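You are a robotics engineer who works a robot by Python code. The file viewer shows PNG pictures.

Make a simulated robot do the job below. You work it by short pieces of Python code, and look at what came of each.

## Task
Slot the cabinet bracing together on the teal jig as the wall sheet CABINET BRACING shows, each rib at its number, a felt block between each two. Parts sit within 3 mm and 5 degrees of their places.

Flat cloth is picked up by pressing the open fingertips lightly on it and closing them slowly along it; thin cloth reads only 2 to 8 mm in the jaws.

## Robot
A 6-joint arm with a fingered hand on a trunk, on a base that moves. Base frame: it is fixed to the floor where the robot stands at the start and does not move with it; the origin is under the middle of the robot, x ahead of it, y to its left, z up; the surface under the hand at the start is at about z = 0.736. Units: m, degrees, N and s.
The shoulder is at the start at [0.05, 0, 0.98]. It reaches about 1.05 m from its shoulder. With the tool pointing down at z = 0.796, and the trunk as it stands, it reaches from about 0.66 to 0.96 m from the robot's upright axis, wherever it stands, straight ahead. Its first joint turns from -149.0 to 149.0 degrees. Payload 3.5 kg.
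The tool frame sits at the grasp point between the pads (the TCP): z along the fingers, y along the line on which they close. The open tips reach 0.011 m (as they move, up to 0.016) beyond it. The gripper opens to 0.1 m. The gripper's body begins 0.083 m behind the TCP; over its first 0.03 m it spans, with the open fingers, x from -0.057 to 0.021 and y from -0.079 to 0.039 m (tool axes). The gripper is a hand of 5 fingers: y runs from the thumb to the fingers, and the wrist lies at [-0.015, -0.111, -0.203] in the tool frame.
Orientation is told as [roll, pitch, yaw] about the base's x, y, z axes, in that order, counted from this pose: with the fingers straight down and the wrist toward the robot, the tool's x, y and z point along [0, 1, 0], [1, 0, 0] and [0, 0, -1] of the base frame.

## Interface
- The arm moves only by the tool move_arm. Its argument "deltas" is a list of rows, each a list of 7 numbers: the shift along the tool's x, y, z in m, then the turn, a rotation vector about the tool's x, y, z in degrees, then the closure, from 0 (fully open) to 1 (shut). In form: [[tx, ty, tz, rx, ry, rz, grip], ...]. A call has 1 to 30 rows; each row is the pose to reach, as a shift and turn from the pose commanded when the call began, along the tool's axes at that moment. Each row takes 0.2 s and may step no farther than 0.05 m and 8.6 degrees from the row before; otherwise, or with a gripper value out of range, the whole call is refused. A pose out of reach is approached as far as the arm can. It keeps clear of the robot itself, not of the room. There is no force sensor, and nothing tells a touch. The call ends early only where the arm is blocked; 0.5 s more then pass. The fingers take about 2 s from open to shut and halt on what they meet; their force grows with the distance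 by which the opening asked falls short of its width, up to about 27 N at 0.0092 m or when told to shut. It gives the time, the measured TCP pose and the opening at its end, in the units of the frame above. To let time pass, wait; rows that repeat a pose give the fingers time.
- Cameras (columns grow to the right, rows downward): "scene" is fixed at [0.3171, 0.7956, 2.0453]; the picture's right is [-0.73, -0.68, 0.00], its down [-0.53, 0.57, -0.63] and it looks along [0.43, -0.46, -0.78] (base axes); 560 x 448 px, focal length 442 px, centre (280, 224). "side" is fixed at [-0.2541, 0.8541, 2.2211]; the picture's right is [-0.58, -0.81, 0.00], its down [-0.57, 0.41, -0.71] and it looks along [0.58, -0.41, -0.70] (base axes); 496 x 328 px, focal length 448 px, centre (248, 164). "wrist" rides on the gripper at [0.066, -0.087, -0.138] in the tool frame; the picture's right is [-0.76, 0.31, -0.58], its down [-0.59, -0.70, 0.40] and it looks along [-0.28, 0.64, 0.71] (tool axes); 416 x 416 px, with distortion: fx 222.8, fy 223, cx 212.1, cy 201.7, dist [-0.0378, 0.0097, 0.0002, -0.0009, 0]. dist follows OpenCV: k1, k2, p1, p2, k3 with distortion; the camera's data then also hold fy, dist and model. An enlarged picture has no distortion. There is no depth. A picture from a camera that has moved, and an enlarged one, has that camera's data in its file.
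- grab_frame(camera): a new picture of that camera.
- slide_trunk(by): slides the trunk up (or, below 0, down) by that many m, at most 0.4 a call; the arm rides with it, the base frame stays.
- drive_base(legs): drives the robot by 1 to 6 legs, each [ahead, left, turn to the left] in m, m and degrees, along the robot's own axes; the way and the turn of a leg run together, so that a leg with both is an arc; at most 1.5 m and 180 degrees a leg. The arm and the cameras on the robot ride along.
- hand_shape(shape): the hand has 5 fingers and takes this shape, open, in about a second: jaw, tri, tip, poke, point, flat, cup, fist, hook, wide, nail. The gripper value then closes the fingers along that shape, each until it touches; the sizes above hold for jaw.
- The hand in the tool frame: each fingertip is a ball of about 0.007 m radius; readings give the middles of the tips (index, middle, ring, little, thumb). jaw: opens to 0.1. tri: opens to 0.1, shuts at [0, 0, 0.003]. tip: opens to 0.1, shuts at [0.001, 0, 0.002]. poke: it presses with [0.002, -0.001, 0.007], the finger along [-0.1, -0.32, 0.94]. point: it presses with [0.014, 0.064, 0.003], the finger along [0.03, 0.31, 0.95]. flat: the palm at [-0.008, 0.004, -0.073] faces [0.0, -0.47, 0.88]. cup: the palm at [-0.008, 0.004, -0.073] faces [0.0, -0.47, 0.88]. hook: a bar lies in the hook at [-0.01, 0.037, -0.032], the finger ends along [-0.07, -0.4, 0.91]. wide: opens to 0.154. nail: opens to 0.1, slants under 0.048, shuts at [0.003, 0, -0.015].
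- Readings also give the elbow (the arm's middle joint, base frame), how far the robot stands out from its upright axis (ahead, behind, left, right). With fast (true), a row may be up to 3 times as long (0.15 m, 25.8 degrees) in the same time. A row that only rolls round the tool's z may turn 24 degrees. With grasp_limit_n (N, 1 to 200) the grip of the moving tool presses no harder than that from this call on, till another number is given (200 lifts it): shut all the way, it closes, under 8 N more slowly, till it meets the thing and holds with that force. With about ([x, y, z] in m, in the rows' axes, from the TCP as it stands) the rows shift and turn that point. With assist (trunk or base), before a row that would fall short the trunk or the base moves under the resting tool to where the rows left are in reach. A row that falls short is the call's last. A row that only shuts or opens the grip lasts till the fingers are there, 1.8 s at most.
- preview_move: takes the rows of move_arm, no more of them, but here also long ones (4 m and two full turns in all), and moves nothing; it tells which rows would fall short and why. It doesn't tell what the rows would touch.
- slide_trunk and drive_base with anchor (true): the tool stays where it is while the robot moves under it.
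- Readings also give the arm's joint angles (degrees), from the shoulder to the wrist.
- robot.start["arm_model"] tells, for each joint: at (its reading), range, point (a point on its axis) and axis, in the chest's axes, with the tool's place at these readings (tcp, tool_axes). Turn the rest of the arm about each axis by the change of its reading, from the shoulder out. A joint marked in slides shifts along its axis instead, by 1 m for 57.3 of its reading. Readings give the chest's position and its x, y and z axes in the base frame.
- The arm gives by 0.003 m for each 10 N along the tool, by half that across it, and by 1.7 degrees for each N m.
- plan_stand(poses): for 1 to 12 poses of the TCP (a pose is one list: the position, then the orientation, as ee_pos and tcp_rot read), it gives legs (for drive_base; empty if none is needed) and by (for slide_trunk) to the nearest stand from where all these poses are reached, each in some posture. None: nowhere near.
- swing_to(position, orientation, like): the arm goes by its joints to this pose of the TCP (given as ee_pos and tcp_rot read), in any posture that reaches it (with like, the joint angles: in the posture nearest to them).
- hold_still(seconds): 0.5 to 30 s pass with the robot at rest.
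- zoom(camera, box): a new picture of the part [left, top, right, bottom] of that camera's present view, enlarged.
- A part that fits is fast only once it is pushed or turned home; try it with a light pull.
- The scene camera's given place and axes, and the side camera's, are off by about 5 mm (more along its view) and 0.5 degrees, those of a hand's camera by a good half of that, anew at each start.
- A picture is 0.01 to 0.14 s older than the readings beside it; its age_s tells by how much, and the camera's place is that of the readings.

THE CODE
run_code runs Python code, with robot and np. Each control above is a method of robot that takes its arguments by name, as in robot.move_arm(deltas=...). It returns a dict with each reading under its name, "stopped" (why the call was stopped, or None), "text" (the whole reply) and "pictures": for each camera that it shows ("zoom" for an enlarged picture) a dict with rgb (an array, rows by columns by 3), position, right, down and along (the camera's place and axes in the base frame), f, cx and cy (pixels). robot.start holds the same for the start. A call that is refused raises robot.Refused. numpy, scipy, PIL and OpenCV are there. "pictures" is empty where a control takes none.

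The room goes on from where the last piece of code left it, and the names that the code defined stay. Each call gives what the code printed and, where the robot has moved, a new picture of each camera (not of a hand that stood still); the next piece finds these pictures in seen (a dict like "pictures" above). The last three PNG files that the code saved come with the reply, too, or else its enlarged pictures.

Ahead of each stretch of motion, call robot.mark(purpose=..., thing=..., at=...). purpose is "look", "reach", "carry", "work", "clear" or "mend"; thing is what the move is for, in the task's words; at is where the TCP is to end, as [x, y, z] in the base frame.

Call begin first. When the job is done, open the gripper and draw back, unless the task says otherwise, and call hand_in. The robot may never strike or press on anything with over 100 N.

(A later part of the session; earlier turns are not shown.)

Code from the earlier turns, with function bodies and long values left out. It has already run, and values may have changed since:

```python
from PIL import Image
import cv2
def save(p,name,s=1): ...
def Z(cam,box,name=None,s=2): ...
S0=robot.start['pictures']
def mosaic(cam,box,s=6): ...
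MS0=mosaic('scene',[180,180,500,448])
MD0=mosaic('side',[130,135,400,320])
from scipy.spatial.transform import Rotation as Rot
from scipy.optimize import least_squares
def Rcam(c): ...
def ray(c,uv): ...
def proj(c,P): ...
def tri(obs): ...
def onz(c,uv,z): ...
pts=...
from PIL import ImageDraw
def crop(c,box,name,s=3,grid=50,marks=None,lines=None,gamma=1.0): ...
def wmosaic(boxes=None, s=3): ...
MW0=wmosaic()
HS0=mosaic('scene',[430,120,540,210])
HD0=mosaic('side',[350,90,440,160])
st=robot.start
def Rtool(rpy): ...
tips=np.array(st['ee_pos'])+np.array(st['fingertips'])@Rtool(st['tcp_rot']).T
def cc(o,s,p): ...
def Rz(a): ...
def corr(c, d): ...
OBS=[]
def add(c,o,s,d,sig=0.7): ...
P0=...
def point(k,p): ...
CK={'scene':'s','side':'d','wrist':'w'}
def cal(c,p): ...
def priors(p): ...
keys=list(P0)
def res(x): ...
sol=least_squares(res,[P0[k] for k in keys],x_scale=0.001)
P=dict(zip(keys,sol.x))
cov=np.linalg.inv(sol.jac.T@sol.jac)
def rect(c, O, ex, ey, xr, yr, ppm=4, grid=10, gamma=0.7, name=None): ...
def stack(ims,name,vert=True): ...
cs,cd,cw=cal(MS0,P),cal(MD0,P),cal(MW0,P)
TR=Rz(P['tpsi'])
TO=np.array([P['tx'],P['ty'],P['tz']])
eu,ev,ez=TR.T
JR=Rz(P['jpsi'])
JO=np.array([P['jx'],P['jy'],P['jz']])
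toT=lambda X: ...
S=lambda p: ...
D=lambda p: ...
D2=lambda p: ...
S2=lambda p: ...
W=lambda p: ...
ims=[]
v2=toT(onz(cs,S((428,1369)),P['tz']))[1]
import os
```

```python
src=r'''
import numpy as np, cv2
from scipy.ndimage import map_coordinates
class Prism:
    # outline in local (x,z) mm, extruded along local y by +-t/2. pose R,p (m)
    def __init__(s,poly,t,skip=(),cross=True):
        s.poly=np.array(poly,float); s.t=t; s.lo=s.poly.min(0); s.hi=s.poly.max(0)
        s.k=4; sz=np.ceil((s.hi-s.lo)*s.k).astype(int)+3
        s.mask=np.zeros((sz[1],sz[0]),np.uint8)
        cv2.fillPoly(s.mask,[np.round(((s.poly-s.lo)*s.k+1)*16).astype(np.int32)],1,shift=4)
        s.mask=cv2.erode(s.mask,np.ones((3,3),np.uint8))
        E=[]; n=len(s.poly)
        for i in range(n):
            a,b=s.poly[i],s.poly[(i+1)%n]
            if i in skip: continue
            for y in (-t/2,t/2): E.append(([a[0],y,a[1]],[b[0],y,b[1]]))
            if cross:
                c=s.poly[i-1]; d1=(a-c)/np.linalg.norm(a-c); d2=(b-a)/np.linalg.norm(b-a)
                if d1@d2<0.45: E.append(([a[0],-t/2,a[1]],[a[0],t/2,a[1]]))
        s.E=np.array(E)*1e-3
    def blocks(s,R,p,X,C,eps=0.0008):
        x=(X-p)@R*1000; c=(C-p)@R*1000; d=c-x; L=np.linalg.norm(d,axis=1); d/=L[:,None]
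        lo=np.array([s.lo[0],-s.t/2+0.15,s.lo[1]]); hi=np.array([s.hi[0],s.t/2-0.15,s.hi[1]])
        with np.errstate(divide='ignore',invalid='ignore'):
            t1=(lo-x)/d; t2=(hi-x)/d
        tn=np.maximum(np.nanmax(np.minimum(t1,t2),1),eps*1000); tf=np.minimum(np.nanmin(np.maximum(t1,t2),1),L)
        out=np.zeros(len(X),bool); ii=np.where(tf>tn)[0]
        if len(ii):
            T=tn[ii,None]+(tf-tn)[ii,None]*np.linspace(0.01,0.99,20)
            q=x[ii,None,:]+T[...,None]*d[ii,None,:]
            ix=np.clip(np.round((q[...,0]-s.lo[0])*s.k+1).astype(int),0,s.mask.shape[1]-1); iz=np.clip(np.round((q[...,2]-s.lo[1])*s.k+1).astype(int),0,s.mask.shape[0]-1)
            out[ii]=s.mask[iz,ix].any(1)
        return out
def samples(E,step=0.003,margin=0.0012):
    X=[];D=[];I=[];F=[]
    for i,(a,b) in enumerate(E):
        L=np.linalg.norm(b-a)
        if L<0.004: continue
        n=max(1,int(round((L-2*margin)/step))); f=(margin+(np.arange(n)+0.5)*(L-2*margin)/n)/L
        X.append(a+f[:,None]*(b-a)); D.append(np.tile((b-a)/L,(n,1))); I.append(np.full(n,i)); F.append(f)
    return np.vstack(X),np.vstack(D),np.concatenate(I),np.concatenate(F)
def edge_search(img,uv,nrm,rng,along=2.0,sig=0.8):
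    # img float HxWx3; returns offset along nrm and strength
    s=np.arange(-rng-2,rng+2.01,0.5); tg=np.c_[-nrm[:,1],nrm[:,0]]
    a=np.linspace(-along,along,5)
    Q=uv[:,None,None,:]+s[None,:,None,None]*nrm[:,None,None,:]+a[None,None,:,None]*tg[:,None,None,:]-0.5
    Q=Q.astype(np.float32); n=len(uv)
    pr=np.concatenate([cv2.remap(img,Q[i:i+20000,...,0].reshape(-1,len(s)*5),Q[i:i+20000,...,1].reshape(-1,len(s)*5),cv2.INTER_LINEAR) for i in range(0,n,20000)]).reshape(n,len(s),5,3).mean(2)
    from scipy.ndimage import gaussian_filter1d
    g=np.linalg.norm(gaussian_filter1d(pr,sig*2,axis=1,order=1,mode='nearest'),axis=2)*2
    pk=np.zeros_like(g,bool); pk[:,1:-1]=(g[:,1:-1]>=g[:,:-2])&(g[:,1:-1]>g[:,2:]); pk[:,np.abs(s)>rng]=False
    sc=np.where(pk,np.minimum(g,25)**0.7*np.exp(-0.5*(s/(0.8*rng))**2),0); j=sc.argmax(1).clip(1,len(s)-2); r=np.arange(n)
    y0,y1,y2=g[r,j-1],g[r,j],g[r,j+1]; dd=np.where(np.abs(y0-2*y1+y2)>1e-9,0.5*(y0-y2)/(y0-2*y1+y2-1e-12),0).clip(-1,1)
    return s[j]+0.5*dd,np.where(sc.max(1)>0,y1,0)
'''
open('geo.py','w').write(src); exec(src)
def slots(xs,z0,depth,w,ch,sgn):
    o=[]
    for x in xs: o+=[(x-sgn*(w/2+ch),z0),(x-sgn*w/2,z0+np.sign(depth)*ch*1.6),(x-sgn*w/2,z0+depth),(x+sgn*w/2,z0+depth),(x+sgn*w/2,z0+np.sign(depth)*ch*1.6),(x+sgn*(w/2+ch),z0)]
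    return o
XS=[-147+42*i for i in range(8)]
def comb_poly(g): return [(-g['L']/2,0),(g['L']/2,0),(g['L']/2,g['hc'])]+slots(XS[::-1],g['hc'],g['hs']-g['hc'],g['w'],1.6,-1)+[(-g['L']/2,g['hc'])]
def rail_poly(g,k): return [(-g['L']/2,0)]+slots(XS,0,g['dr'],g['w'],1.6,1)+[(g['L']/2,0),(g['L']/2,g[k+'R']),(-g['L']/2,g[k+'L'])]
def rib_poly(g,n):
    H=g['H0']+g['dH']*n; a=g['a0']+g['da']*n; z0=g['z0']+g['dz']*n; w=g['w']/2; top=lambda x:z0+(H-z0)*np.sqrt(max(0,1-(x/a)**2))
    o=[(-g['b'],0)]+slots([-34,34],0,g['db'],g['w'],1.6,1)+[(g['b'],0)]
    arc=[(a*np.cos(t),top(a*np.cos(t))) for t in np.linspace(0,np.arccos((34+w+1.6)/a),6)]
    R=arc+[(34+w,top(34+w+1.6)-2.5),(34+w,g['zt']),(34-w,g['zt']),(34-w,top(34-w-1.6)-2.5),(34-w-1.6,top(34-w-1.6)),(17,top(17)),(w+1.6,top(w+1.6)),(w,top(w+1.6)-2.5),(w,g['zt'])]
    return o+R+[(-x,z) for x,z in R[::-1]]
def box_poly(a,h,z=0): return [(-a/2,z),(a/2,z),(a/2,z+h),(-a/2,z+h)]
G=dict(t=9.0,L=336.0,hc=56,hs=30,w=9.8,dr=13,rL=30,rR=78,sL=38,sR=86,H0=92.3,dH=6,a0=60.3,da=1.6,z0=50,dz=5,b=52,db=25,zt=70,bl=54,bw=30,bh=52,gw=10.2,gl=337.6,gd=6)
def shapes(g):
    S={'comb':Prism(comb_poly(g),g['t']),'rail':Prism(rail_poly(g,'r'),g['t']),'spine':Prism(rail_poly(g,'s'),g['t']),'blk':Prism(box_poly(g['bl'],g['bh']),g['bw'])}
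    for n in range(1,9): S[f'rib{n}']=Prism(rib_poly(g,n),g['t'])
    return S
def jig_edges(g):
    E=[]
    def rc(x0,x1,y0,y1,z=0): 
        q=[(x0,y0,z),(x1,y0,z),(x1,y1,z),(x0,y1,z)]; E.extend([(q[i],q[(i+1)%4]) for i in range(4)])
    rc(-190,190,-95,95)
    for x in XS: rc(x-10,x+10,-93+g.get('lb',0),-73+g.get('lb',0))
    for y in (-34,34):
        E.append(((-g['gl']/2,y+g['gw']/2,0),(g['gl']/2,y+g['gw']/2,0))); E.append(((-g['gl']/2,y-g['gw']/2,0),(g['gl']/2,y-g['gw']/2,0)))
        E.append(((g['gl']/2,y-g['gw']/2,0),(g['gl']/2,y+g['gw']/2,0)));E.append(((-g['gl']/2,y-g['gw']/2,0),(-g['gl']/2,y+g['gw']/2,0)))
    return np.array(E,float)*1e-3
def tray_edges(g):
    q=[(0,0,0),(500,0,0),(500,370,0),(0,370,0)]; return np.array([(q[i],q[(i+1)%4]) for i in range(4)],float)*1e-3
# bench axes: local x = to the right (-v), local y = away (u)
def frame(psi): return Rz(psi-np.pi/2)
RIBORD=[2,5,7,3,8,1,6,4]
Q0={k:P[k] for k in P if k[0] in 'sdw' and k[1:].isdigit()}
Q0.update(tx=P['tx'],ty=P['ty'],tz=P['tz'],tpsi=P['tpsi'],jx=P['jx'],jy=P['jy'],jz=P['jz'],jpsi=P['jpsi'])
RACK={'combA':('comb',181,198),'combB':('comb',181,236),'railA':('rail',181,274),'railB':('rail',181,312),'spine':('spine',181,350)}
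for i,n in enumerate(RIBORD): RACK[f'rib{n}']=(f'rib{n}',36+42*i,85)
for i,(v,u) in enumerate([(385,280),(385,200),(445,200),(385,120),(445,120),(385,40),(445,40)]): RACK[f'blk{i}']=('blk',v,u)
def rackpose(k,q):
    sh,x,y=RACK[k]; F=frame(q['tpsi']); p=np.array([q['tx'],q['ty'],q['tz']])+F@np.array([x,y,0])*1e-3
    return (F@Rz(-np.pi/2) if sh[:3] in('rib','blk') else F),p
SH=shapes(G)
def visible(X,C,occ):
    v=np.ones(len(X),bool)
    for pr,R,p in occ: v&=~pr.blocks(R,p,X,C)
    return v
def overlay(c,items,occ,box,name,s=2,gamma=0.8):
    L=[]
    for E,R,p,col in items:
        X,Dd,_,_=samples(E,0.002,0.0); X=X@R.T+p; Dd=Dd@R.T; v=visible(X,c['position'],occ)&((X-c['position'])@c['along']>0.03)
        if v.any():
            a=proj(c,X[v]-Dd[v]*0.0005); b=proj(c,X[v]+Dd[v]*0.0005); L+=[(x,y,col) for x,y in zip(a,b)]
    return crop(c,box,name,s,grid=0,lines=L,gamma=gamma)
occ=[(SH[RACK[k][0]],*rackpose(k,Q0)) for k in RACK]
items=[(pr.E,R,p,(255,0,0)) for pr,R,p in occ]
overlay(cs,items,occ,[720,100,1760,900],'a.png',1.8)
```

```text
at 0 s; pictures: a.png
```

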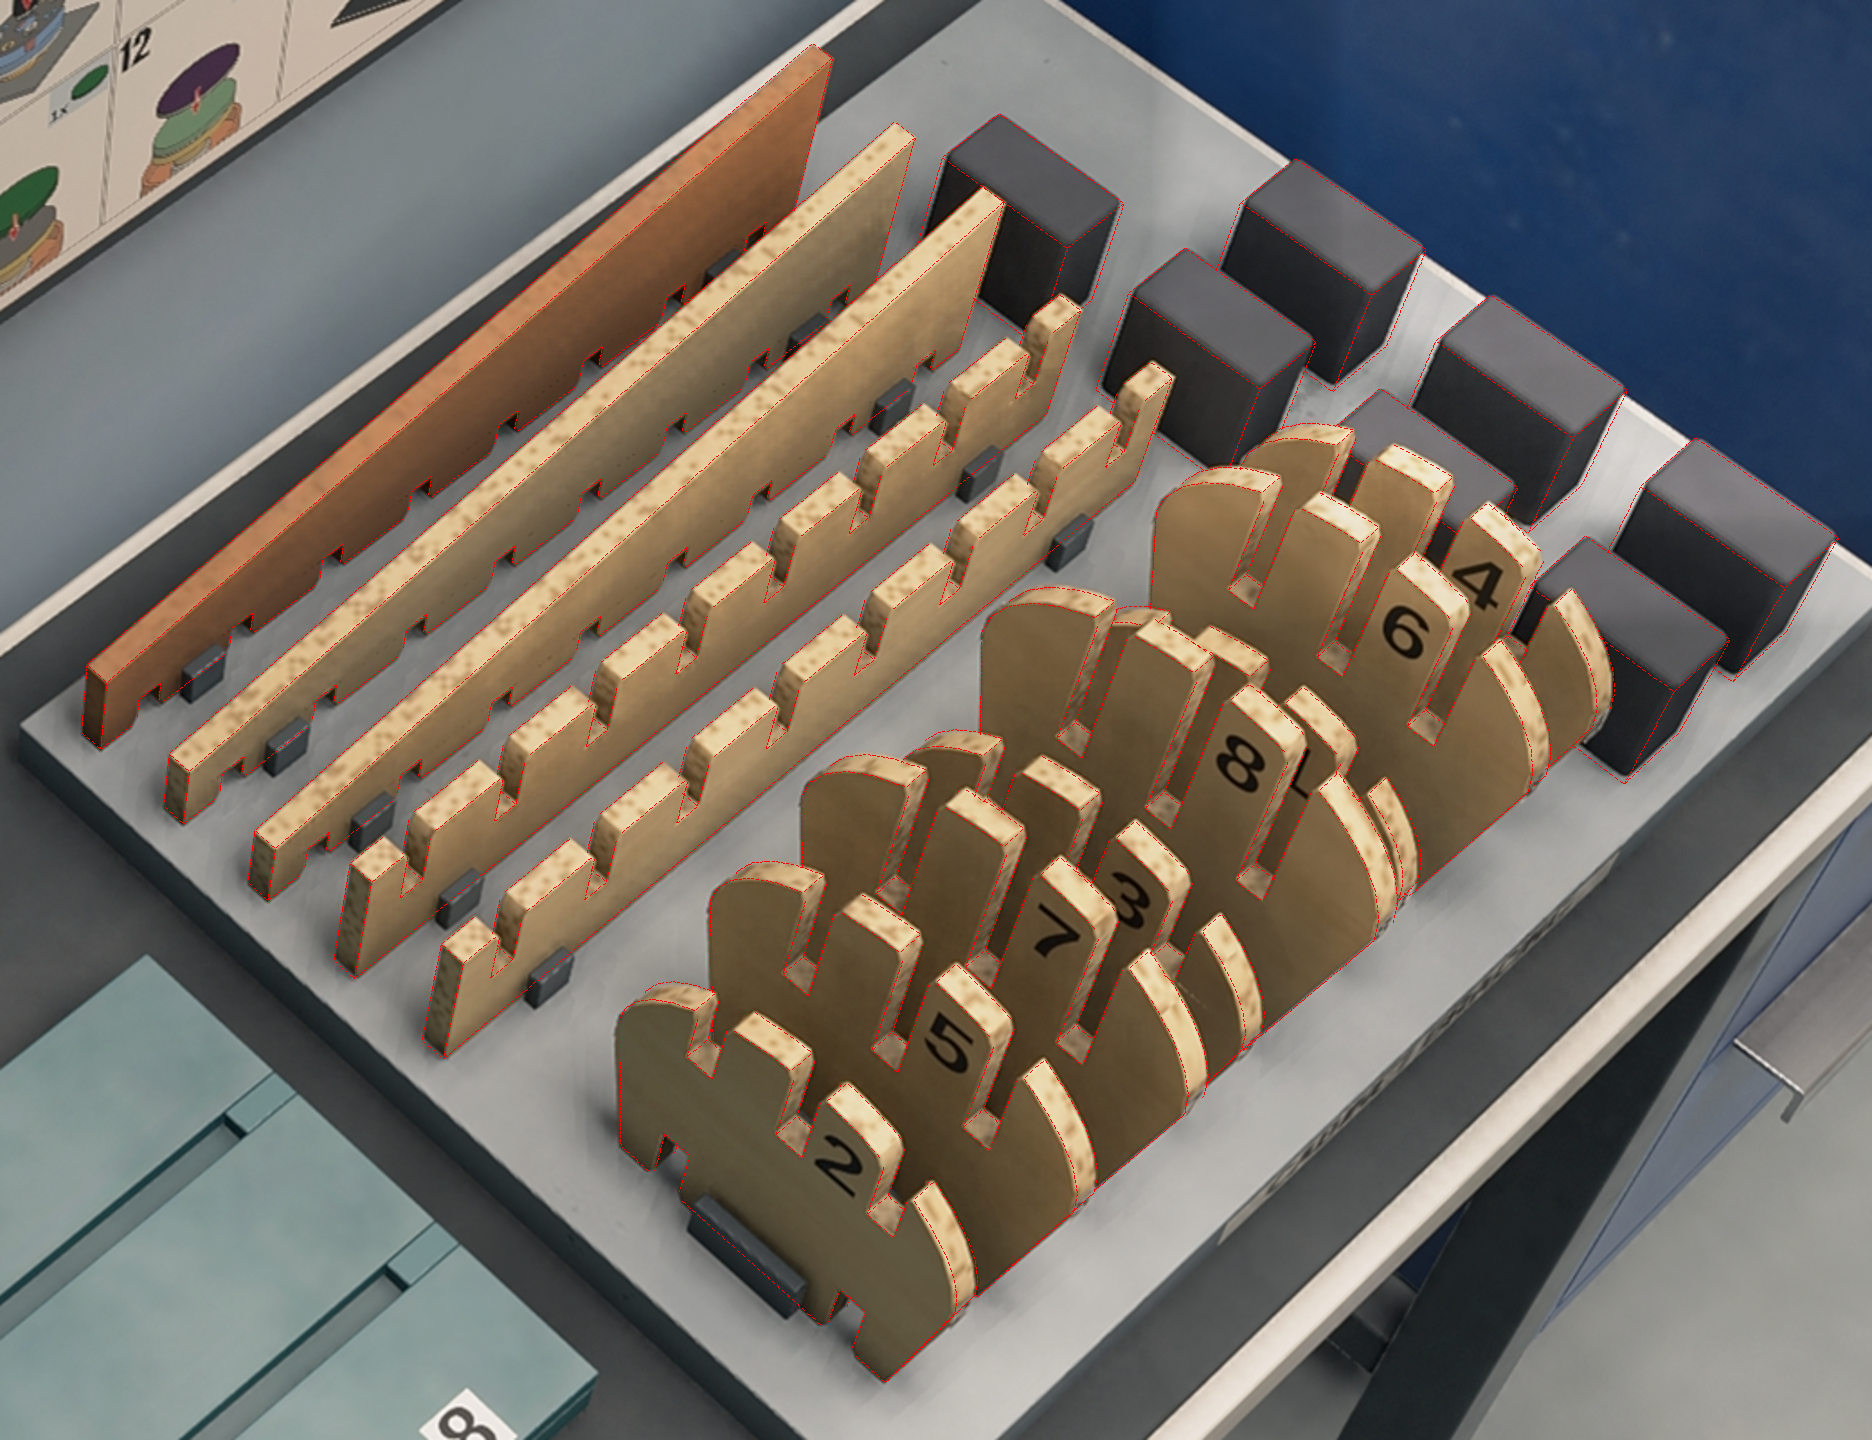

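```python
def fimg(c):
    if '_f' not in c: c['_f']=(255*(c['rgb']/255.0)**0.8).astype(np.float32)
    return c['_f']
def match(c,img,E,R,p,occ,rng,step=0.003,extra=None,gmin=2.0):
    X,Dd,I,F=samples(E,step); X=X@R.T+p; Dd=Dd@R.T
    dep=(X-c['position'])@c['along']; ok=dep>0.04
    uv=proj(c,X); H,W=img.shape[:2]; m=rng+6
    ok&=(uv[:,0]>m)&(uv[:,0]<W-m)&(uv[:,1]>m)&(uv[:,1]<H-m)
    if ok.any():
        ii=np.where(ok)[0]; ok[ii]=visible(X[ii],c['position'],occ)
    if extra is not None and ok.any():
        ii=np.where(ok)[0]; ok[ii]=extra(c,X[ii])
    if ok.sum()<1: return None
    X,Dd,I,F,uv,dep=X[ok],Dd[ok],I[ok],F[ok],uv[ok],dep[ok]
    tg=proj(c,X+Dd*0.001)-uv; ln=np.linalg.norm(tg,axis=1); tg/=ln[:,None]+1e-9; nr=np.c_[-tg[:,1],tg[:,0]]
    off,g=edge_search(img,uv,nr,rng)
    # drop empty image parts and strongly foreshortened edges
    px=img[np.clip(uv[:,1].astype(int),0,H-1),np.clip(uv[:,0].astype(int),0,W-1)].sum(1)
    k=(g>gmin)&(ln>0.25*c['f']*0.001/dep)&(px>0)
    if k.sum()<1: return None
    return dict(I=I[k],F=F[k],n=nr[k],t=uv[k]+off[k,None]*nr[k],w=np.sqrt(np.minimum(g[k],16)/16))
def mres(c,m,E,R,p):
    X=E[m['I'],0]*(1-m['F'][:,None])+E[m['I'],1]*m['F'][:,None]
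    return ((proj(c,X@R.T+p)-m['t'])*m['n']).sum(1)*m['w']
def gn(f,x0,eps,nrob,it=4,sc=0.5):
    # Gauss-Newton, Cauchy weights on the first nrob residuals
    x=np.array(x0,float); r=f(x); J=np.array([(f(x+eps[i]*np.eye(len(x))[i])-r)/eps[i] for i in range(len(x))]).T
    d=np.zeros(len(x))
    for _ in range(12):
        rr=r+J@d; w=np.ones(len(r)); w[:nrob]=1/np.sqrt(1+(rr[:nrob]/sc)**2)
        d=np.linalg.lstsq(J*w[:,None]*eps,-r*w,rcond=None)[0]*eps
    Jw=J*w[:,None]; 
    return x+d,r+J@d,np.linalg.pinv((Jw*eps).T@(Jw*eps))*np.outer(eps,eps)
def jigpose(q): return frame(q['jpsi']),np.array([q['jx'],q['jy'],q['jz']])
def world0(q,g,S=None):
    S=S or shapes(g); W={k:(S[RACK[k][0]].E,)+rackpose(k,q) for k in RACK if k[:3]!='blk'}
    for k in W:
        dx,dy=q.get(k+'x',0),q.get(k+'y',0); W[k]=(W[k][0],W[k][1],W[k][2]+frame(q['tpsi'])@np.array([dx,dy,0]))
    W['jig']=(jig_edges(g),)+jigpose(q); W['tray']=(tray_edges(g),frame(q['tpsi']),np.array([q['tx'],q['ty'],q['tz']])); return W
Q=dict(Q0)
for k in RACK:
    if k[:3]!='blk': Q[k+'x']=0.;Q[k+'y']=0.
G['lb']=0.
gk=['t','L','hc','hs','w','dr','rL','rR','sL','sR','H0','a0','da','z0','dz','b','db','zt','gw','gl','lb']
qk=list(Q); views=[MS0,MD0,MW0]
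for rng in (3,2,1.5):
    SH=shapes(G); Wd=world0(Q,G,SH); occ=[(SH[RACK[k][0]],)+(Wd[k][1:] if k in Wd else rackpose(k,Q)) for k in RACK]
    M=[]
    for vi,v in enumerate(views):
        c=cal(v,Q)
        for k,(E,R,p) in Wd.items():
            m=match(c,fimg(v),E,R,p,occ,rng)
            if m: M.append((vi,k,m))
    nr=sum(len(m['I']) for _,_,m in M); cache={}
    def f(x):
        q=dict(zip(qk,x[:len(qk)])); g=dict(G); g.update(zip(gk,x[len(qk):])); key=tuple(x[len(qk):])
        if key not in cache: cache[key]=shapes(g)
        W=world0(q,g,cache[key]); C=[cal(v,q) for v in views]
        r=[mres(C[vi],m,*W[k]) for vi,k,m in M]
        r.append(np.array(priors(q))); r.append(np.array([q[k]/0.002 for k in qk if k[:3] in('rib','com','rai','spi')]))
        for c,k,uv,sig in OBS:
            if k.startswith('tip'): r.append((proj(cal(c,q),tips[int(k[3])])-uv)/sig)
        return np.concatenate(r)
    x0=[Q[k] for k in qk]+[G[k] for k in gk]
    x,r,cov=gn(f,x0,np.array([1e-5]*len(qk)+[0.01]*len(gk)),nr)
    Q.update(zip(qk,x[:len(qk)])); G.update(zip(gk,x[len(qk):]))
    print(rng,nr,np.median(np.abs(r[:nr])))
print({k:round(float(v),2) for k,v in G.items()}); print({k:round(float(v)*1000,2) for k,v in Q.items()})
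```

```text
3 11705 0.15067519903598492
2 11804 0.1417468859108072
1.5 11770 0.14043349889880002
{'t': 9.17, 'L': 336.04, 'hc': 57.61, 'hs': 32.18, 'w': 9.97, 'dr': 14.13, 'rL': 30.68, 'rR': 78.82, 'sL': 38.65, 'sR': 86.61, 'H0': 94.21, 'dH': 6.0, 'a0': 61.12, 'da': 1.49, 'z0': 42.51, 'dz': 6.07, 'b': 51.9, 'db': 26.01, 'zt': 71.84, 'bl': 54.0, 'bw': 30.0, 'bh': 52.0, 'gw': 10.73, 'gl': 338.09, 'gd': 6.0, 'lb': 0.34}
{'s0': 0.63, 's1': -1.53, 's2': 8.79, 's3': -9.27, 's4': 5.72, 's5': 7.91, 'd0': -0.74, 'd1': 0.82, 'd2': -1.16, 'd3': 2.9, 'd4': -0.58, 'd5': 0.32, 'w0': -1.71, 'w1': 1.58, 'w2': 0.6, 'w3': 2.62, 'w4': 1.67, 'w5': 0.28, 'tx': 497.31, 'ty': 139.08, 'tz': 757.49, 'tpsi': -87.66, 'jx': 700.87, 'jy': 342.09, 'jz': 759.19, 'jpsi': -87.21, 'combAx': -0.82, 'combAy': -0.76, 'combBx': -0.85, 'combBy': -0.71, 'railAx': -0.8, 'railAy': -0.76, 'railBx': -0.86, 'railBy': -0.7, 'spinex': -0.9, 'spiney': -0.62, 'rib2x': -0.86, 'rib2y': 0.08, 'rib5x': -0.83, 'rib5y': 0.07, 'rib7x': -0.79, 'rib7y': 0.07, 'rib3x': -0.75, 'rib3y': 0.1, 'rib8x': -0.81, 'rib8y': 0.05, 'rib1x': -0.7, 'rib1y': 0.09, 'rib6x': -0.74, 'rib6y': -0.02, 'rib4x': -0.64, 'rib4y': 0.1}
at 0 s; pictures: none, as the robot has not moved
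```

```python
Rt=Rtool(st['tcp_rot']); pt=np.array(st['ee_pos'])
stack([rect(cal(c,Q),pt+Rt[:,0]*0.002,Rt[:,1],-Rt[:,2],(-150,90),(-20,220),ppm=3,gamma=0.6) for c in (HS0,HD0,MW0)],'a.png',False)
AM=st['arm_model']; A_at=np.array(AM['at']); A_pt=np.array(AM['point']); A_ax=np.array(AM['axis']); A_rng=np.array(AM['range'])
def fk(q):
    R=np.array(AM['tool_axes']).T; p=np.array(AM['tcp'])
    for i in range(6,-1,-1):
        if i==2: continue
        d=q[i]-A_at[i]
        if AM['slides'][i]: p=p+A_ax[i]*d/57.3
        else:
            r=Rot.from_rotvec(A_ax[i]*np.radians(d)).as_matrix(); p=A_pt[i]+r@(p-A_pt[i]); R=r@R
    return R,p
def ik(R,p,cz=0.979,q0=None):
    q0=A_at if q0 is None else np.array(q0); idx=[0,1,3,4,5,6]
    def f(x):
        q=np.zeros(7); q[idx]=x; r,t=fk(q); return np.r_[(t+np.array([-0.0005,0,cz])-p)*100,Rot.from_matrix(r@R.T).as_rotvec()*30]
    s=least_squares(f,q0[idx]); q=np.zeros(7); q[idx]=s.x; return q
def Tw(x,y,z): return np.array([Q['tx'],Q['ty'],Q['jz']])+frame(Q['tpsi'])@np.array([x,y,z])*1e-3
def Jw(x,y,z): return jigpose(Q)[1]+jigpose(Q)[0]@np.array([x,y,z])*1e-3
yaw=np.degrees(Q['jpsi']); print(yaw)
tests={'combA':(Tw(181,198,45),0),'spine':(Tw(200,350,50),0),'jigfar':(Jw(20,34,130),0),'rib2':(Tw(36,100,95),90),'rib4':(Tw(330,100,105),90),'rib4up':(Tw(330,100,260),90),'rib4-':(Tw(330,100,105),-90),'j1':(Jw(-147,17,90),90),'j1up':(Jw(-147,17,170),90),'j8':(Jw(147,17,130),90),'blk5':(Tw(385,40,45),0),'blk5up':(Tw(385,40,140),0),'blk0':(Tw(385,280,45),0),'jb1':(Jw(-126,0,60),0),'jb1up':(Jw(-126,0,200),0)}
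for cz in (0.76,0.98,1.1,1.21):
    print('chest',cz)
    for k,(p,y) in tests.items():
        q=ik(Rtool([0,0,yaw+y]),p,cz); bad=(q<A_rng[:,0]-1e-6)|(q>A_rng[:,1]+1e-6)
        print('  ',k,np.round(p,3),np.round(q,0),'BAD' if bad.any() else '')
```

```text
-4.996992802372902
chest 0.76
   combA [ 0.679 -0.059  0.804] [  7. 115.   0.   5.   1. -78.  -2.] 
   spine [ 0.828 -0.091  0.809] [  8. 111.   0.  14.   2. -74.  -3.] 
   jigfar [0.733 0.319 0.889] [-29. 117.   0.  14. -20. -85.  30.] 
   rib2 [0.594 0.094 0.854] [   2.  118.    0.    8.   40. -111.  -70.] 
   rib4 [ 0.568 -0.198  0.864] [  31.  117.    0.   12.   42. -126.  -93.] BAD
   rib4up [ 0.568 -0.198  1.019] [  31.  127.    0.   16.   49. -134.  -83.] BAD
   rib4- [ 0.568 -0.198  0.864] [  10.  121.    0.    7.  -40. -111.   67.] 
   j1 [0.731 0.487 0.849] [-29. 111.   0.  20.  30. -88. -51.] BAD
   j1up [0.731 0.487 0.929] [-29. 116.   0.  22.  30. -92. -49.] BAD
   j8 [0.705 0.194 0.889] [  -7.  117.    0.   15.   37. -104.  -64.] 
   blk5 [ 0.503 -0.248  0.804] [ 37. 120.   0.   1.  18. -88. -27.] 
   blk5up [ 0.503 -0.248  0.899] [ 37. 129.   0.   4.  19. -96. -24.] 
   blk0 [ 0.743 -0.269  0.804] [ 25. 111.   0.  12.  12. -76. -20.] 
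   jb1 [0.712 0.468 0.819] [-40. 110.   0.  16. -25. -83.  42.] 
   jb1up [0.712 0.468 0.959] [-40. 119.   0.  20. -25. -91.  38.] BAD
chest 0.98
   combA [ 0.679 -0.059  0.804] [  7.  93.   0.   2.   2. -56.  -2.] 
   spine [ 0.828 -0.091  0.809] [  8.  93.   0.  11.   2. -56.  -4.] 
   jigfar [0.733 0.319 0.889] [-29. 100.   0.  10. -21. -69.  36.] 
   rib2 [0.594 0.094 0.854] [  2.  98.   0.   4.  37. -94. -83.] 
   rib4 [ 0.568 -0.198  0.864] [  31.   98.    0.    8.   36. -112. -106.] 
   rib4up [ 0.568 -0.198  1.019] [  31.  112.    0.   10.   40. -123.  -97.] BAD
   rib4- [ 0.568 -0.198  0.864] [ 10. 100.   0.   3. -37. -95.  81.] 
   j1 [0.731 0.487 0.849] [-29.  95.   0.  17.  31. -75. -59.] 
   j1up [0.731 0.487 0.929] [-29. 101.   0.  18.  31. -80. -56.] 
   j8 [0.705 0.194 0.889] [ -7. 100.   0.  11.  36. -90. -75.] 
   blk5 [ 0.503 -0.248  0.804] [ 37.  94.   0.  -3.  21. -63. -36.] BAD
   blk5up [ 0.503 -0.248  0.899] [ 37. 106.   0.  -2.  19. -74. -32.] BAD
   blk0 [ 0.743 -0.269  0.804] [ 25.  92.   0.   9.  14. -58. -24.] 
   jb1 [0.712 0.468 0.819] [-40.  93.   0.  14. -27. -68.  50.] 
   jb1up [0.712 0.468 0.959] [-40. 104.   0.  15. -26. -78.  45.] 
chest 1.1
   combA [ 0.679 -0.059  0.804] [  7.  80.   0.   3.   2. -43.  -3.] 
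   spine [ 0.828 -0.091  0.809] [  8.  83.   0.  11.   3. -46.  -4.] 
   jigfar [0.733 0.319 0.889] [-29.  89.   0.  10. -23. -59.  40.] 
   rib2 [0.594 0.094 0.854] [  2.  86.   0.   4.  37. -85. -90.] 
   rib4 [ 0.568 -0.198  0.864] [  31.   87.    0.    7.   34. -103. -113.] 
   rib4up [ 0.568 -0.198  1.019] [  31.  101.    0.    8.   37. -114. -104.] 
   rib4- [ 0.568 -0.198  0.864] [ 10.  86.   0.   2. -37. -84.  89.] 
   j1 [0.731 0.487 0.849] [-29.  87.   0.  17.  33. -68. -64.] 
   j1up [0.731 0.487 0.929] [-29.  92.   0.  17.  32. -73. -61.] 
   j8 [0.705 0.194 0.889] [ -7.  89.   0.  11.  36. -82. -81.] 
   blk5 [ 0.503 -0.248  0.804] [ 37.  78.   0.  -3.  25. -48. -44.] BAD
   blk5up [ 0.503 -0.248  0.899] [ 37.  90.   0.  -3.  22. -59. -38.] BAD
   blk0 [ 0.743 -0.269  0.804] [ 25.  82.   0.  10.  16. -48. -28.] 
   jb1 [0.712 0.468 0.819] [-40.  84.   0.  14. -30. -59.  55.] 
   jb1up [0.712 0.468 0.959] [-40.  95.   0.  14. -27. -69.  49.] 
chest 1.21
   combA [ 0.679 -0.059  0.804] [  7.  69.   0.   5.   2. -32.  -4.] 
   spine [ 0.828 -0.091  0.809] [  8.  74.   0.  13.   3. -37.  -5.] 
   jigfar [0.733 0.319 0.889] [-29.  80.   0.  10. -26. -51.  45.] 
   rib2 [0.594 0.094 0.854] [  2.  74.   0.   5.  38. -76. -97.] 
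   rib4 [ 0.568 -0.198  0.864] [  31.   77.    0.    8.   33.  -94. -118.] 
   rib4up [ 0.568 -0.198  1.019] [  31.   91.    0.    7.   34. -106. -110.] 
   rib4- [ 0.568 -0.198  0.864] [ 10.  75.   0.   3. -38. -75.  96.] 
   j1 [0.731 0.487 0.849] [-29.  79.   0.  18.  35. -61. -69.] 
   j1up [0.731 0.487 0.929] [-29.  84.   0.  17.  33. -66. -65.] 
   j8 [0.705 0.194 0.889] [ -7.  80.   0.  11.  38. -75. -86.] 
   blk5 [ 0.503 -0.248  0.804] [ 37.  64.   0.  -1.  32. -36. -53.] BAD
   blk5up [ 0.503 -0.248  0.899] [ 37.  76.   0.  -2.  26. -46. -45.] BAD
   blk0 [ 0.743 -0.269  0.804] [ 25.  72.   0.  11.  20. -39. -32.] 
   jb1 [0.712 0.468 0.819] [-40.  75.   0.  15. -33. -52.  60.] 
   jb1up [0.712 0.468 0.959] [-40.  86.   0.  14. -29. -61.  54.]
at 0 s; pictures: none, as the robot has not moved
```

View /workdir/runs/start0/a.png

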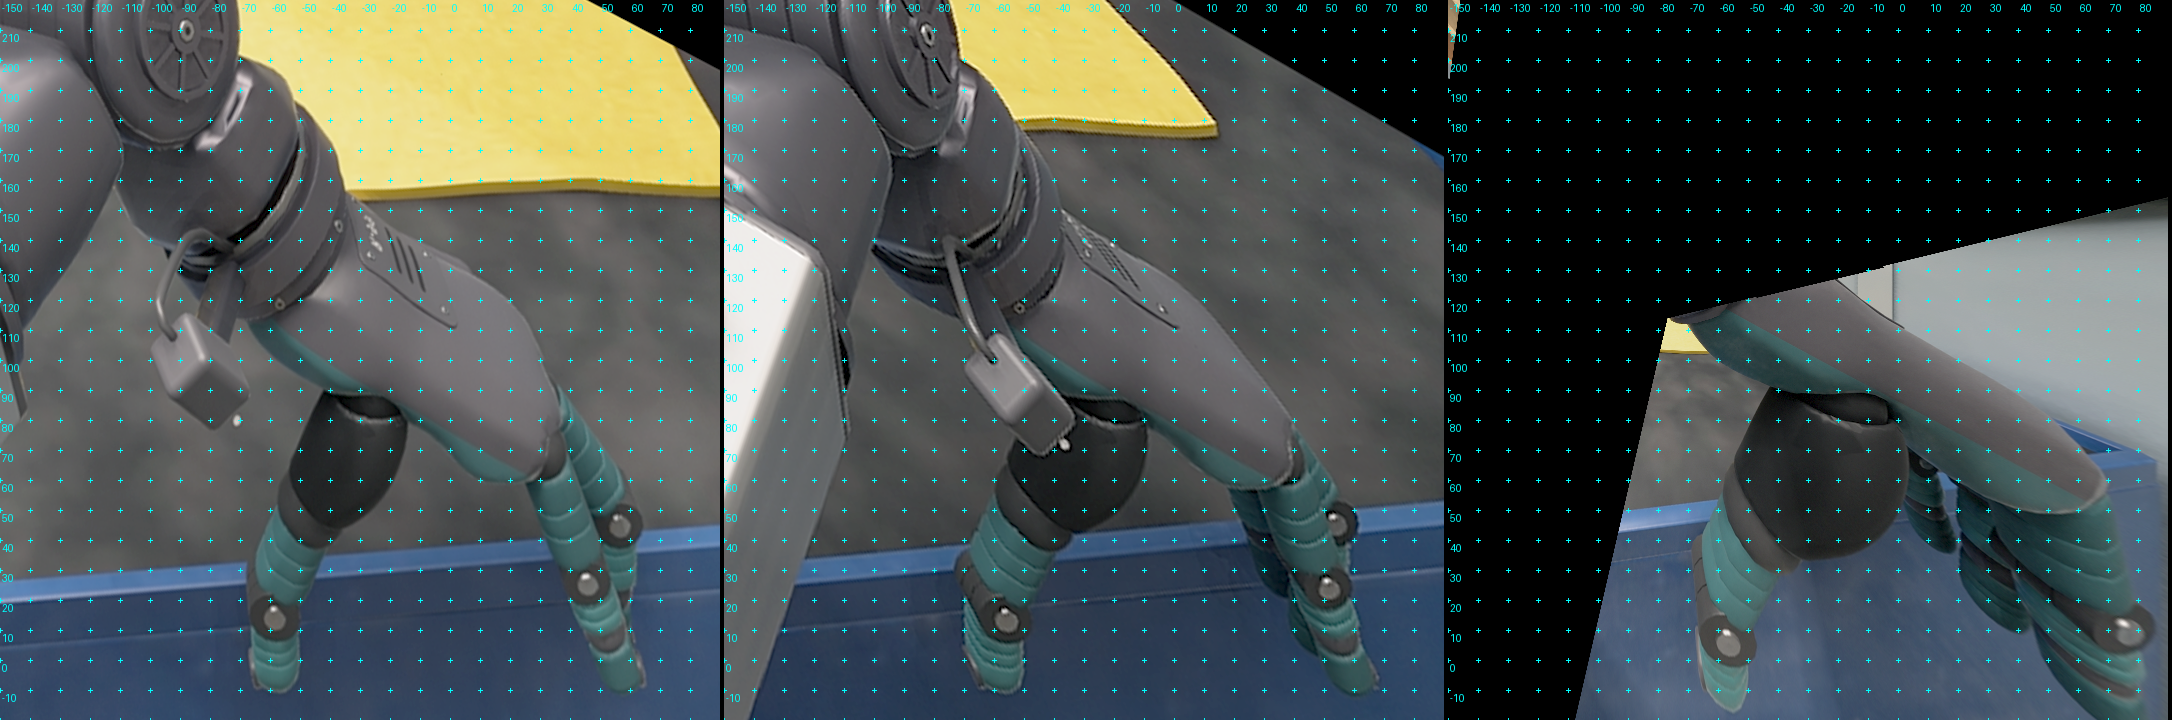

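```python
robot.mark(purpose='reach',thing='comb rail',at=[float(v) for v in Tw(181,198,45)])
r=robot.hand_shape(shape='tri'); print(r['text'])
```

```text
clock: 0.9
ee_pos: [0.6224, -0.403, 0.9764]
tcp_rot: [0.0, -0.1, 0.1]
gripper_width: 0.0995
shape: tri
fingertips: [[0.0091, 0.0556, 0.0007], [-0.009, 0.0569, 0.0041], [-0.0239, -0.0164, -0.0345], [-0.0352, -0.0143, -0.0424], [0.0001, -0.0578, 0.0029]]
joint angles: [42.1, 107.8, 0.0, 10.0, 24.2, -79.5, -40.5]
elbow: [0.4409, -0.3552, 1.1504]
trunk travel left (down, up): [-0.475, 0.235]
robot x, y, heading: [-0.0005, 0.002, -0.4]
stands out: [0.694, 0.312, 0.31, 0.47]
chest position: [-0.0015, 0.0006, 0.9791]
chest axes: [[1.0, 0.0, 0.0008], [0.0, 1.0, 0.0003], [-0.0008, -0.0003, 1.0]]
at 1 s; pictures: scene, wrist, side
```

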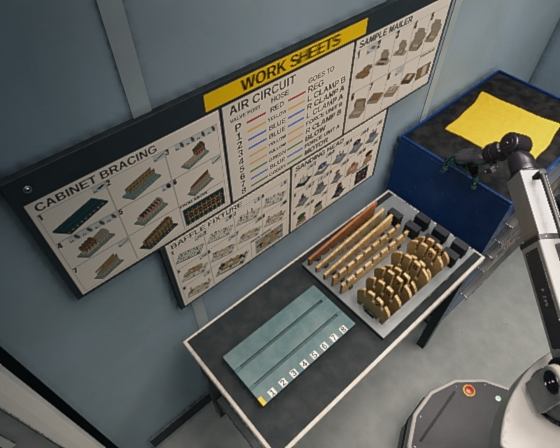

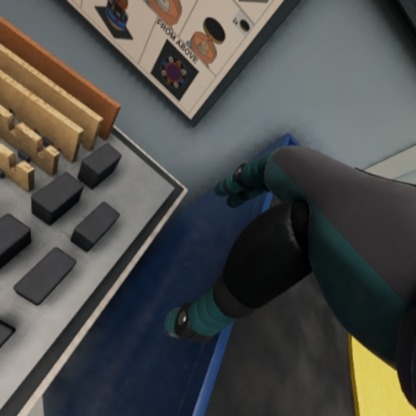

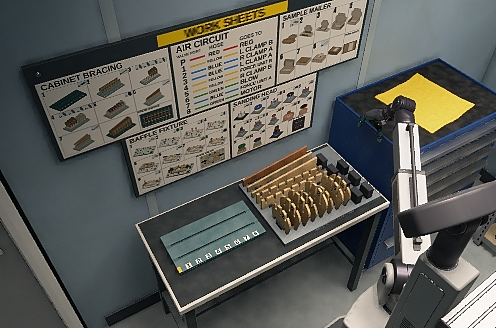

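```python
HS1=mosaic('scene',[430,120,540,210]); HD1=mosaic('side',[350,90,440,160]); MW1=wmosaic()
stack([rect(cal(c,Q),pt-Rt[:,0]*0.025,Rt[:,1],-Rt[:,2],(-80,80),(-50,110),ppm=4,gamma=0.5) for c in (HS1,HD1,MW1)],'a.png',False)
from scipy.spatial.transform import Slerp
CMD=dict(p=np.array([0.6228,-0.4030,0.9762]),R=Rtool([0,0,0]),g=0.0)
LOG=[]; LAST={'r':r}
def rows_for(poses):
    out=[]
    for p,R,g in poses:
        out.append([float(v) for v in np.r_[CMD['R'].T@(p-CMD['p']),np.degrees(Rot.from_matrix(CMD['R'].T@R).as_rotvec()),g]])
    return out
def send(poses,quiet=False,**kw):
    for i in range(0,len(poses),30):
        ch=poses[i:i+30]; r=robot.move_arm(deltas=rows_for(ch),**kw)
        CMD['p'],CMD['R'],CMD['g']=np.array(ch[-1][0]),np.array(ch[-1][1]),ch[-1][2]; LAST['r']=r
        e=(np.array(r['ee_pos'])-CMD['p'])*1000; er=np.degrees(Rot.from_matrix(Rtool(r['tcp_rot'])@CMD['R'].T).as_rotvec())
        LOG.append((CMD['p'].copy(),CMD['R'].copy(),r['ee_pos'],r['tcp_rot'],r['joint angles']))
        if not quiet or r['stopped']: print('t',r['clock'],'rows',len(ch),'err',e.round(1),er.round(2),'w',r['gripper_width'],'stop',r['stopped'])
        if r['stopped']: print(r['text']); raise RuntimeError('stopped')
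    return r
def path(wps,R=None,g=None,vmax=0.045,wmax=8.0,rad=0.04,v0=0.015,v1=0.008,acc=0.015,rspan=(0,1),gspan=(0,1)):
    # rounded polyline from the commanded pose; turn and grip change along the way
    pts_=[CMD['p']]+[np.array(w,float) for w in wps]; R=CMD['R'] if R is None else R; g=CMD['g'] if g is None else g
    rads=rad if np.ndim(rad) else [rad]*len(pts_)
    D=[pts_[0]]
    for i in range(1,len(pts_)-1):
        a,b,c=pts_[i-1:i+2]; la,lc=np.linalg.norm(b-a),np.linalg.norm(c-b)
        ra=min(rads[i-1],la*(1 if i==1 else .5)); rc=min(rads[i-1],lc*(1 if i==len(pts_)-2 else .5))
        A,C=b+(a-b)*ra/la,b+(c-b)*rc/lc
        for t in np.linspace(0,1,12): D.append((1-t)**2*A+2*t*(1-t)*b+t*t*C)
    D.append(pts_[-1]); D=np.array(D); s=np.r_[0,np.cumsum(np.linalg.norm(np.diff(D,axis=0),axis=1)+1e-9)]; L=s[-1]
    rv=Rot.from_matrix(CMD['R'].T@R).as_rotvec(); ang=np.degrees(np.linalg.norm(rv))
    for n in range(1,200):
        k=np.arange(n); v=np.minimum(vmax,np.minimum(v0+acc*k,v1+acc*(n-1-k)))
        if v.sum()<L: continue
        u=np.cumsum(v)/v.sum(); fr=np.clip((u-rspan[0])/(rspan[1]-rspan[0]),0,1)
        if np.diff(np.r_[0,fr]).max()*ang<=wmax: break
    fg=np.clip((u-gspan[0])/(gspan[1]-gspan[0]),0,1)
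    return [(np.array([np.interp(x*L,s,D[:,j]) for j in range(3)]),CMD['R']@Rot.from_rotvec(rv*a).as_matrix(),float(CMD['g']+(g-CMD['g'])*b)) for x,a,b in zip(u,fr,fg)]
def go(wps,quiet=False,kw={},**k): return send(path(wps,**k),quiet,**kw)
RL=Rtool([0,0,np.degrees(Q['tpsi'])])
pp=path([Tw(181,198,205),Tw(181,198,85)],R=RL,g=0.72,rad=0.08); print(len(pp)); print(robot.preview_move(deltas=rows_for(pp))['text'])
```

```text
13
every row is in reach
fingertips at the last pose, as now bent (base frame): [[0.736, -0.054, 0.845], [0.736, -0.073, 0.841], [0.662, -0.081, 0.88], [0.663, -0.092, 0.887], [0.622, -0.054, 0.842]]
at 1 s; pictures: scene, wrist, side, a.png
```

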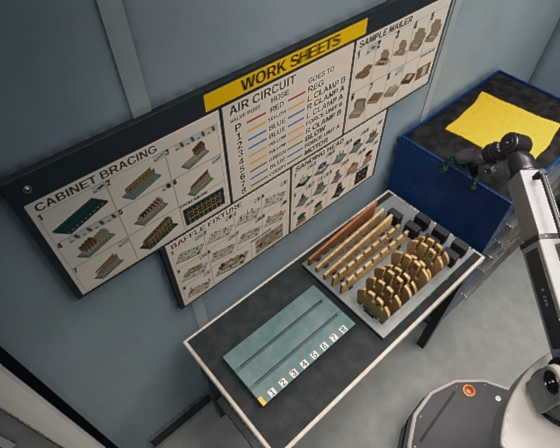

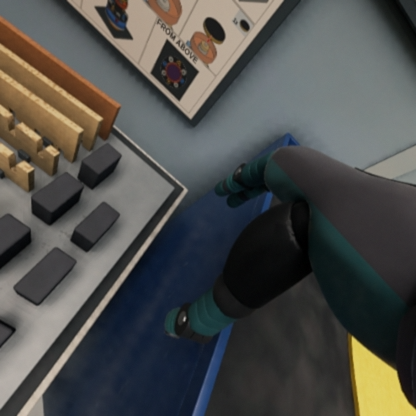

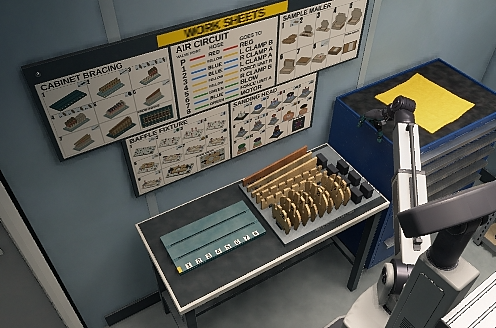

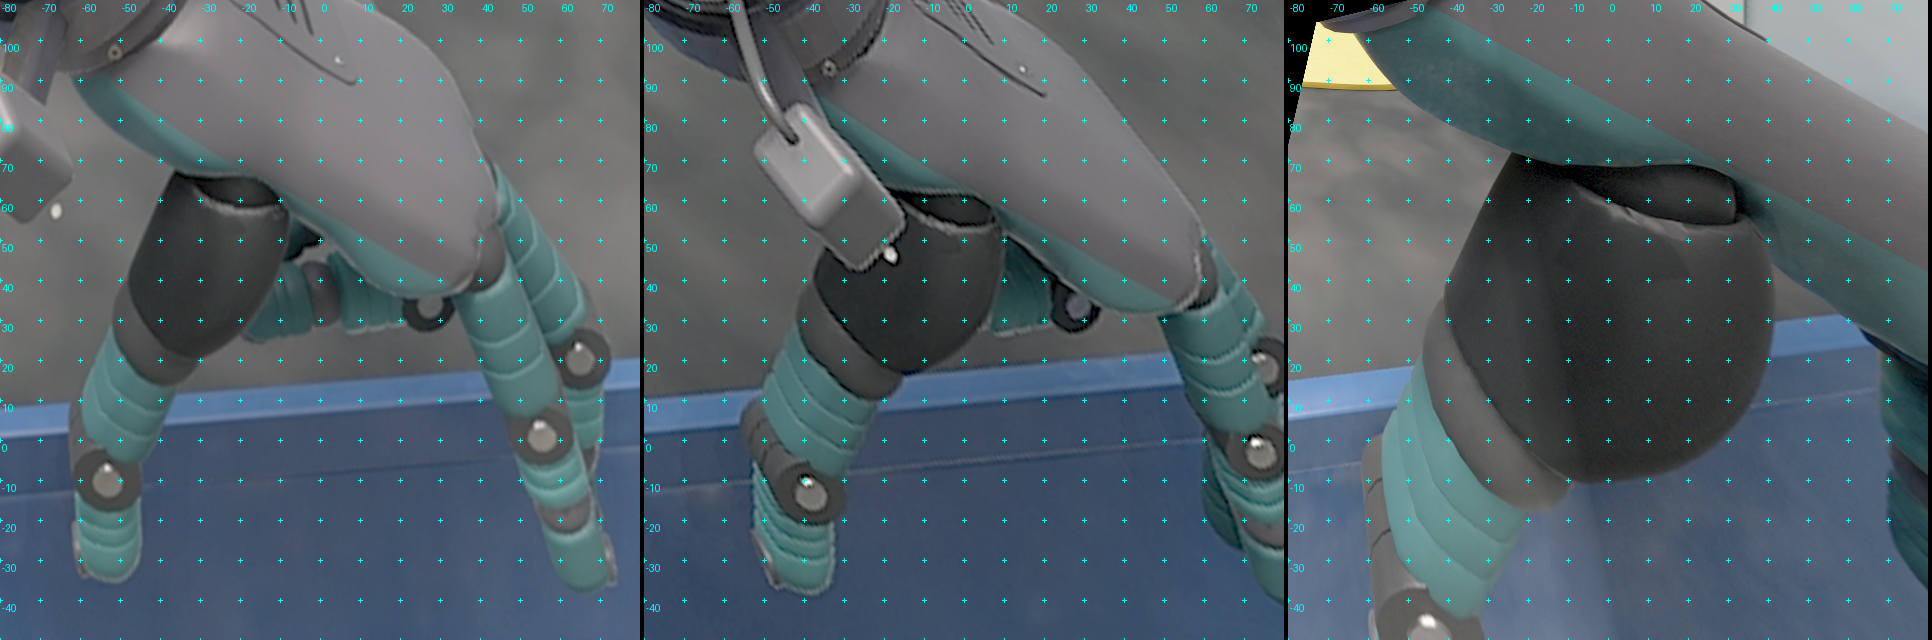

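```python
robot.mark(purpose='reach',thing='comb rail',at=[float(v) for v in Tw(181,198,47)])
r=go([Tw(181,198,205),Tw(181,198,85)],R=RL,g=0.74,rad=0.08,gspan=(0,0.7)); print(r['text'])
def around(cam,Xs,pad=14):
    c=cal(dict(S0[cam],cam=cam),Q); uv=proj(c,np.array(Xs)); H,W=S0[cam]['rgb'].shape[:2]
    l,t=np.floor(uv.min(0)-pad); rr,b=np.ceil(uv.max(0)+pad)
    bw,bh=int(np.ceil(W/6)),int(np.ceil(H/6))
    if rr-l<bw: l=np.floor((l+rr-bw)/2); rr=l+bw
    if b-t<bh: t=np.floor((t+b-bh)/2); b=t+bh
    return mosaic(cam,[max(0,l),max(0,t),min(W,rr),min(H,b)])
W1=wmosaic(); S1=around('scene',[Tw(100,100,0),Tw(260,300,250),Tw(260,100,250)]); D1=around('side',[Tw(100,100,0),Tw(260,300,250),Tw(260,100,250)])
SH=shapes(G); Wd=world0(Q,G,SH); occ=[(SH[RACK[k][0]],)+(Wd[k][1:] if k in Wd else rackpose(k,Q)) for k in RACK]
items=[(E,R,p,(255,0,0)) for E,R,p in Wd.values()]
overlay(cal(W1,Q),items,occ,[0,0,1320,1320],'a.png',1)
tipsw=lambda r:np.array(r['ee_pos'])+np.array(r['fingertips'])@Rtool(r['tcp_rot']).T
stack([crop(c,[0,0,c['rgb'].shape[1],c['rgb'].shape[0]],None,1.3,0,marks=proj(cal(c,Q),tipsw(r)),gamma=0.7) for c in (S1,D1)],'b.png',False)
```

```text
t 4.6 rows 13 err [ 1.4 -0.2  0.8] [ 0.08 -0.21 -0.08] w 0.0239 stop None
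clock: 4.6
ee_pos: [0.6801, -0.0588, 0.845]
tcp_rot: [0.1, -0.2, -5.1]
gripper_width: 0.0239
shape: tri
fingertips: [[0.0089, 0.0194, 0.0041], [-0.0086, 0.0202, 0.0039], [-0.0231, -0.0173, -0.0415], [-0.0325, -0.0162, -0.0488], [0.0005, -0.0209, 0.0039]]
joint angles: [7.0, 97.4, 0.0, 2.6, 1.3, -60.3, -2.1]
elbow: [0.4675, -0.0495, 1.0349]
joints allow a turn about the tool's z of: [110.0, -60.0]
trunk travel left (down, up): [-0.475, 0.235]
robot x, y, heading: [-0.0005, 0.002, -0.4]
stands out: [0.734, 0.312, 0.31, 0.31]
chest position: [0.0002, 0.0003, 0.9792]
chest axes: [[1.0, 0.0, 0.0007], [0.0, 1.0, -0.0005], [-0.0007, 0.0005, 1.0]]
at 5 s; pictures: scene, wrist, side, a.png, b.png
```

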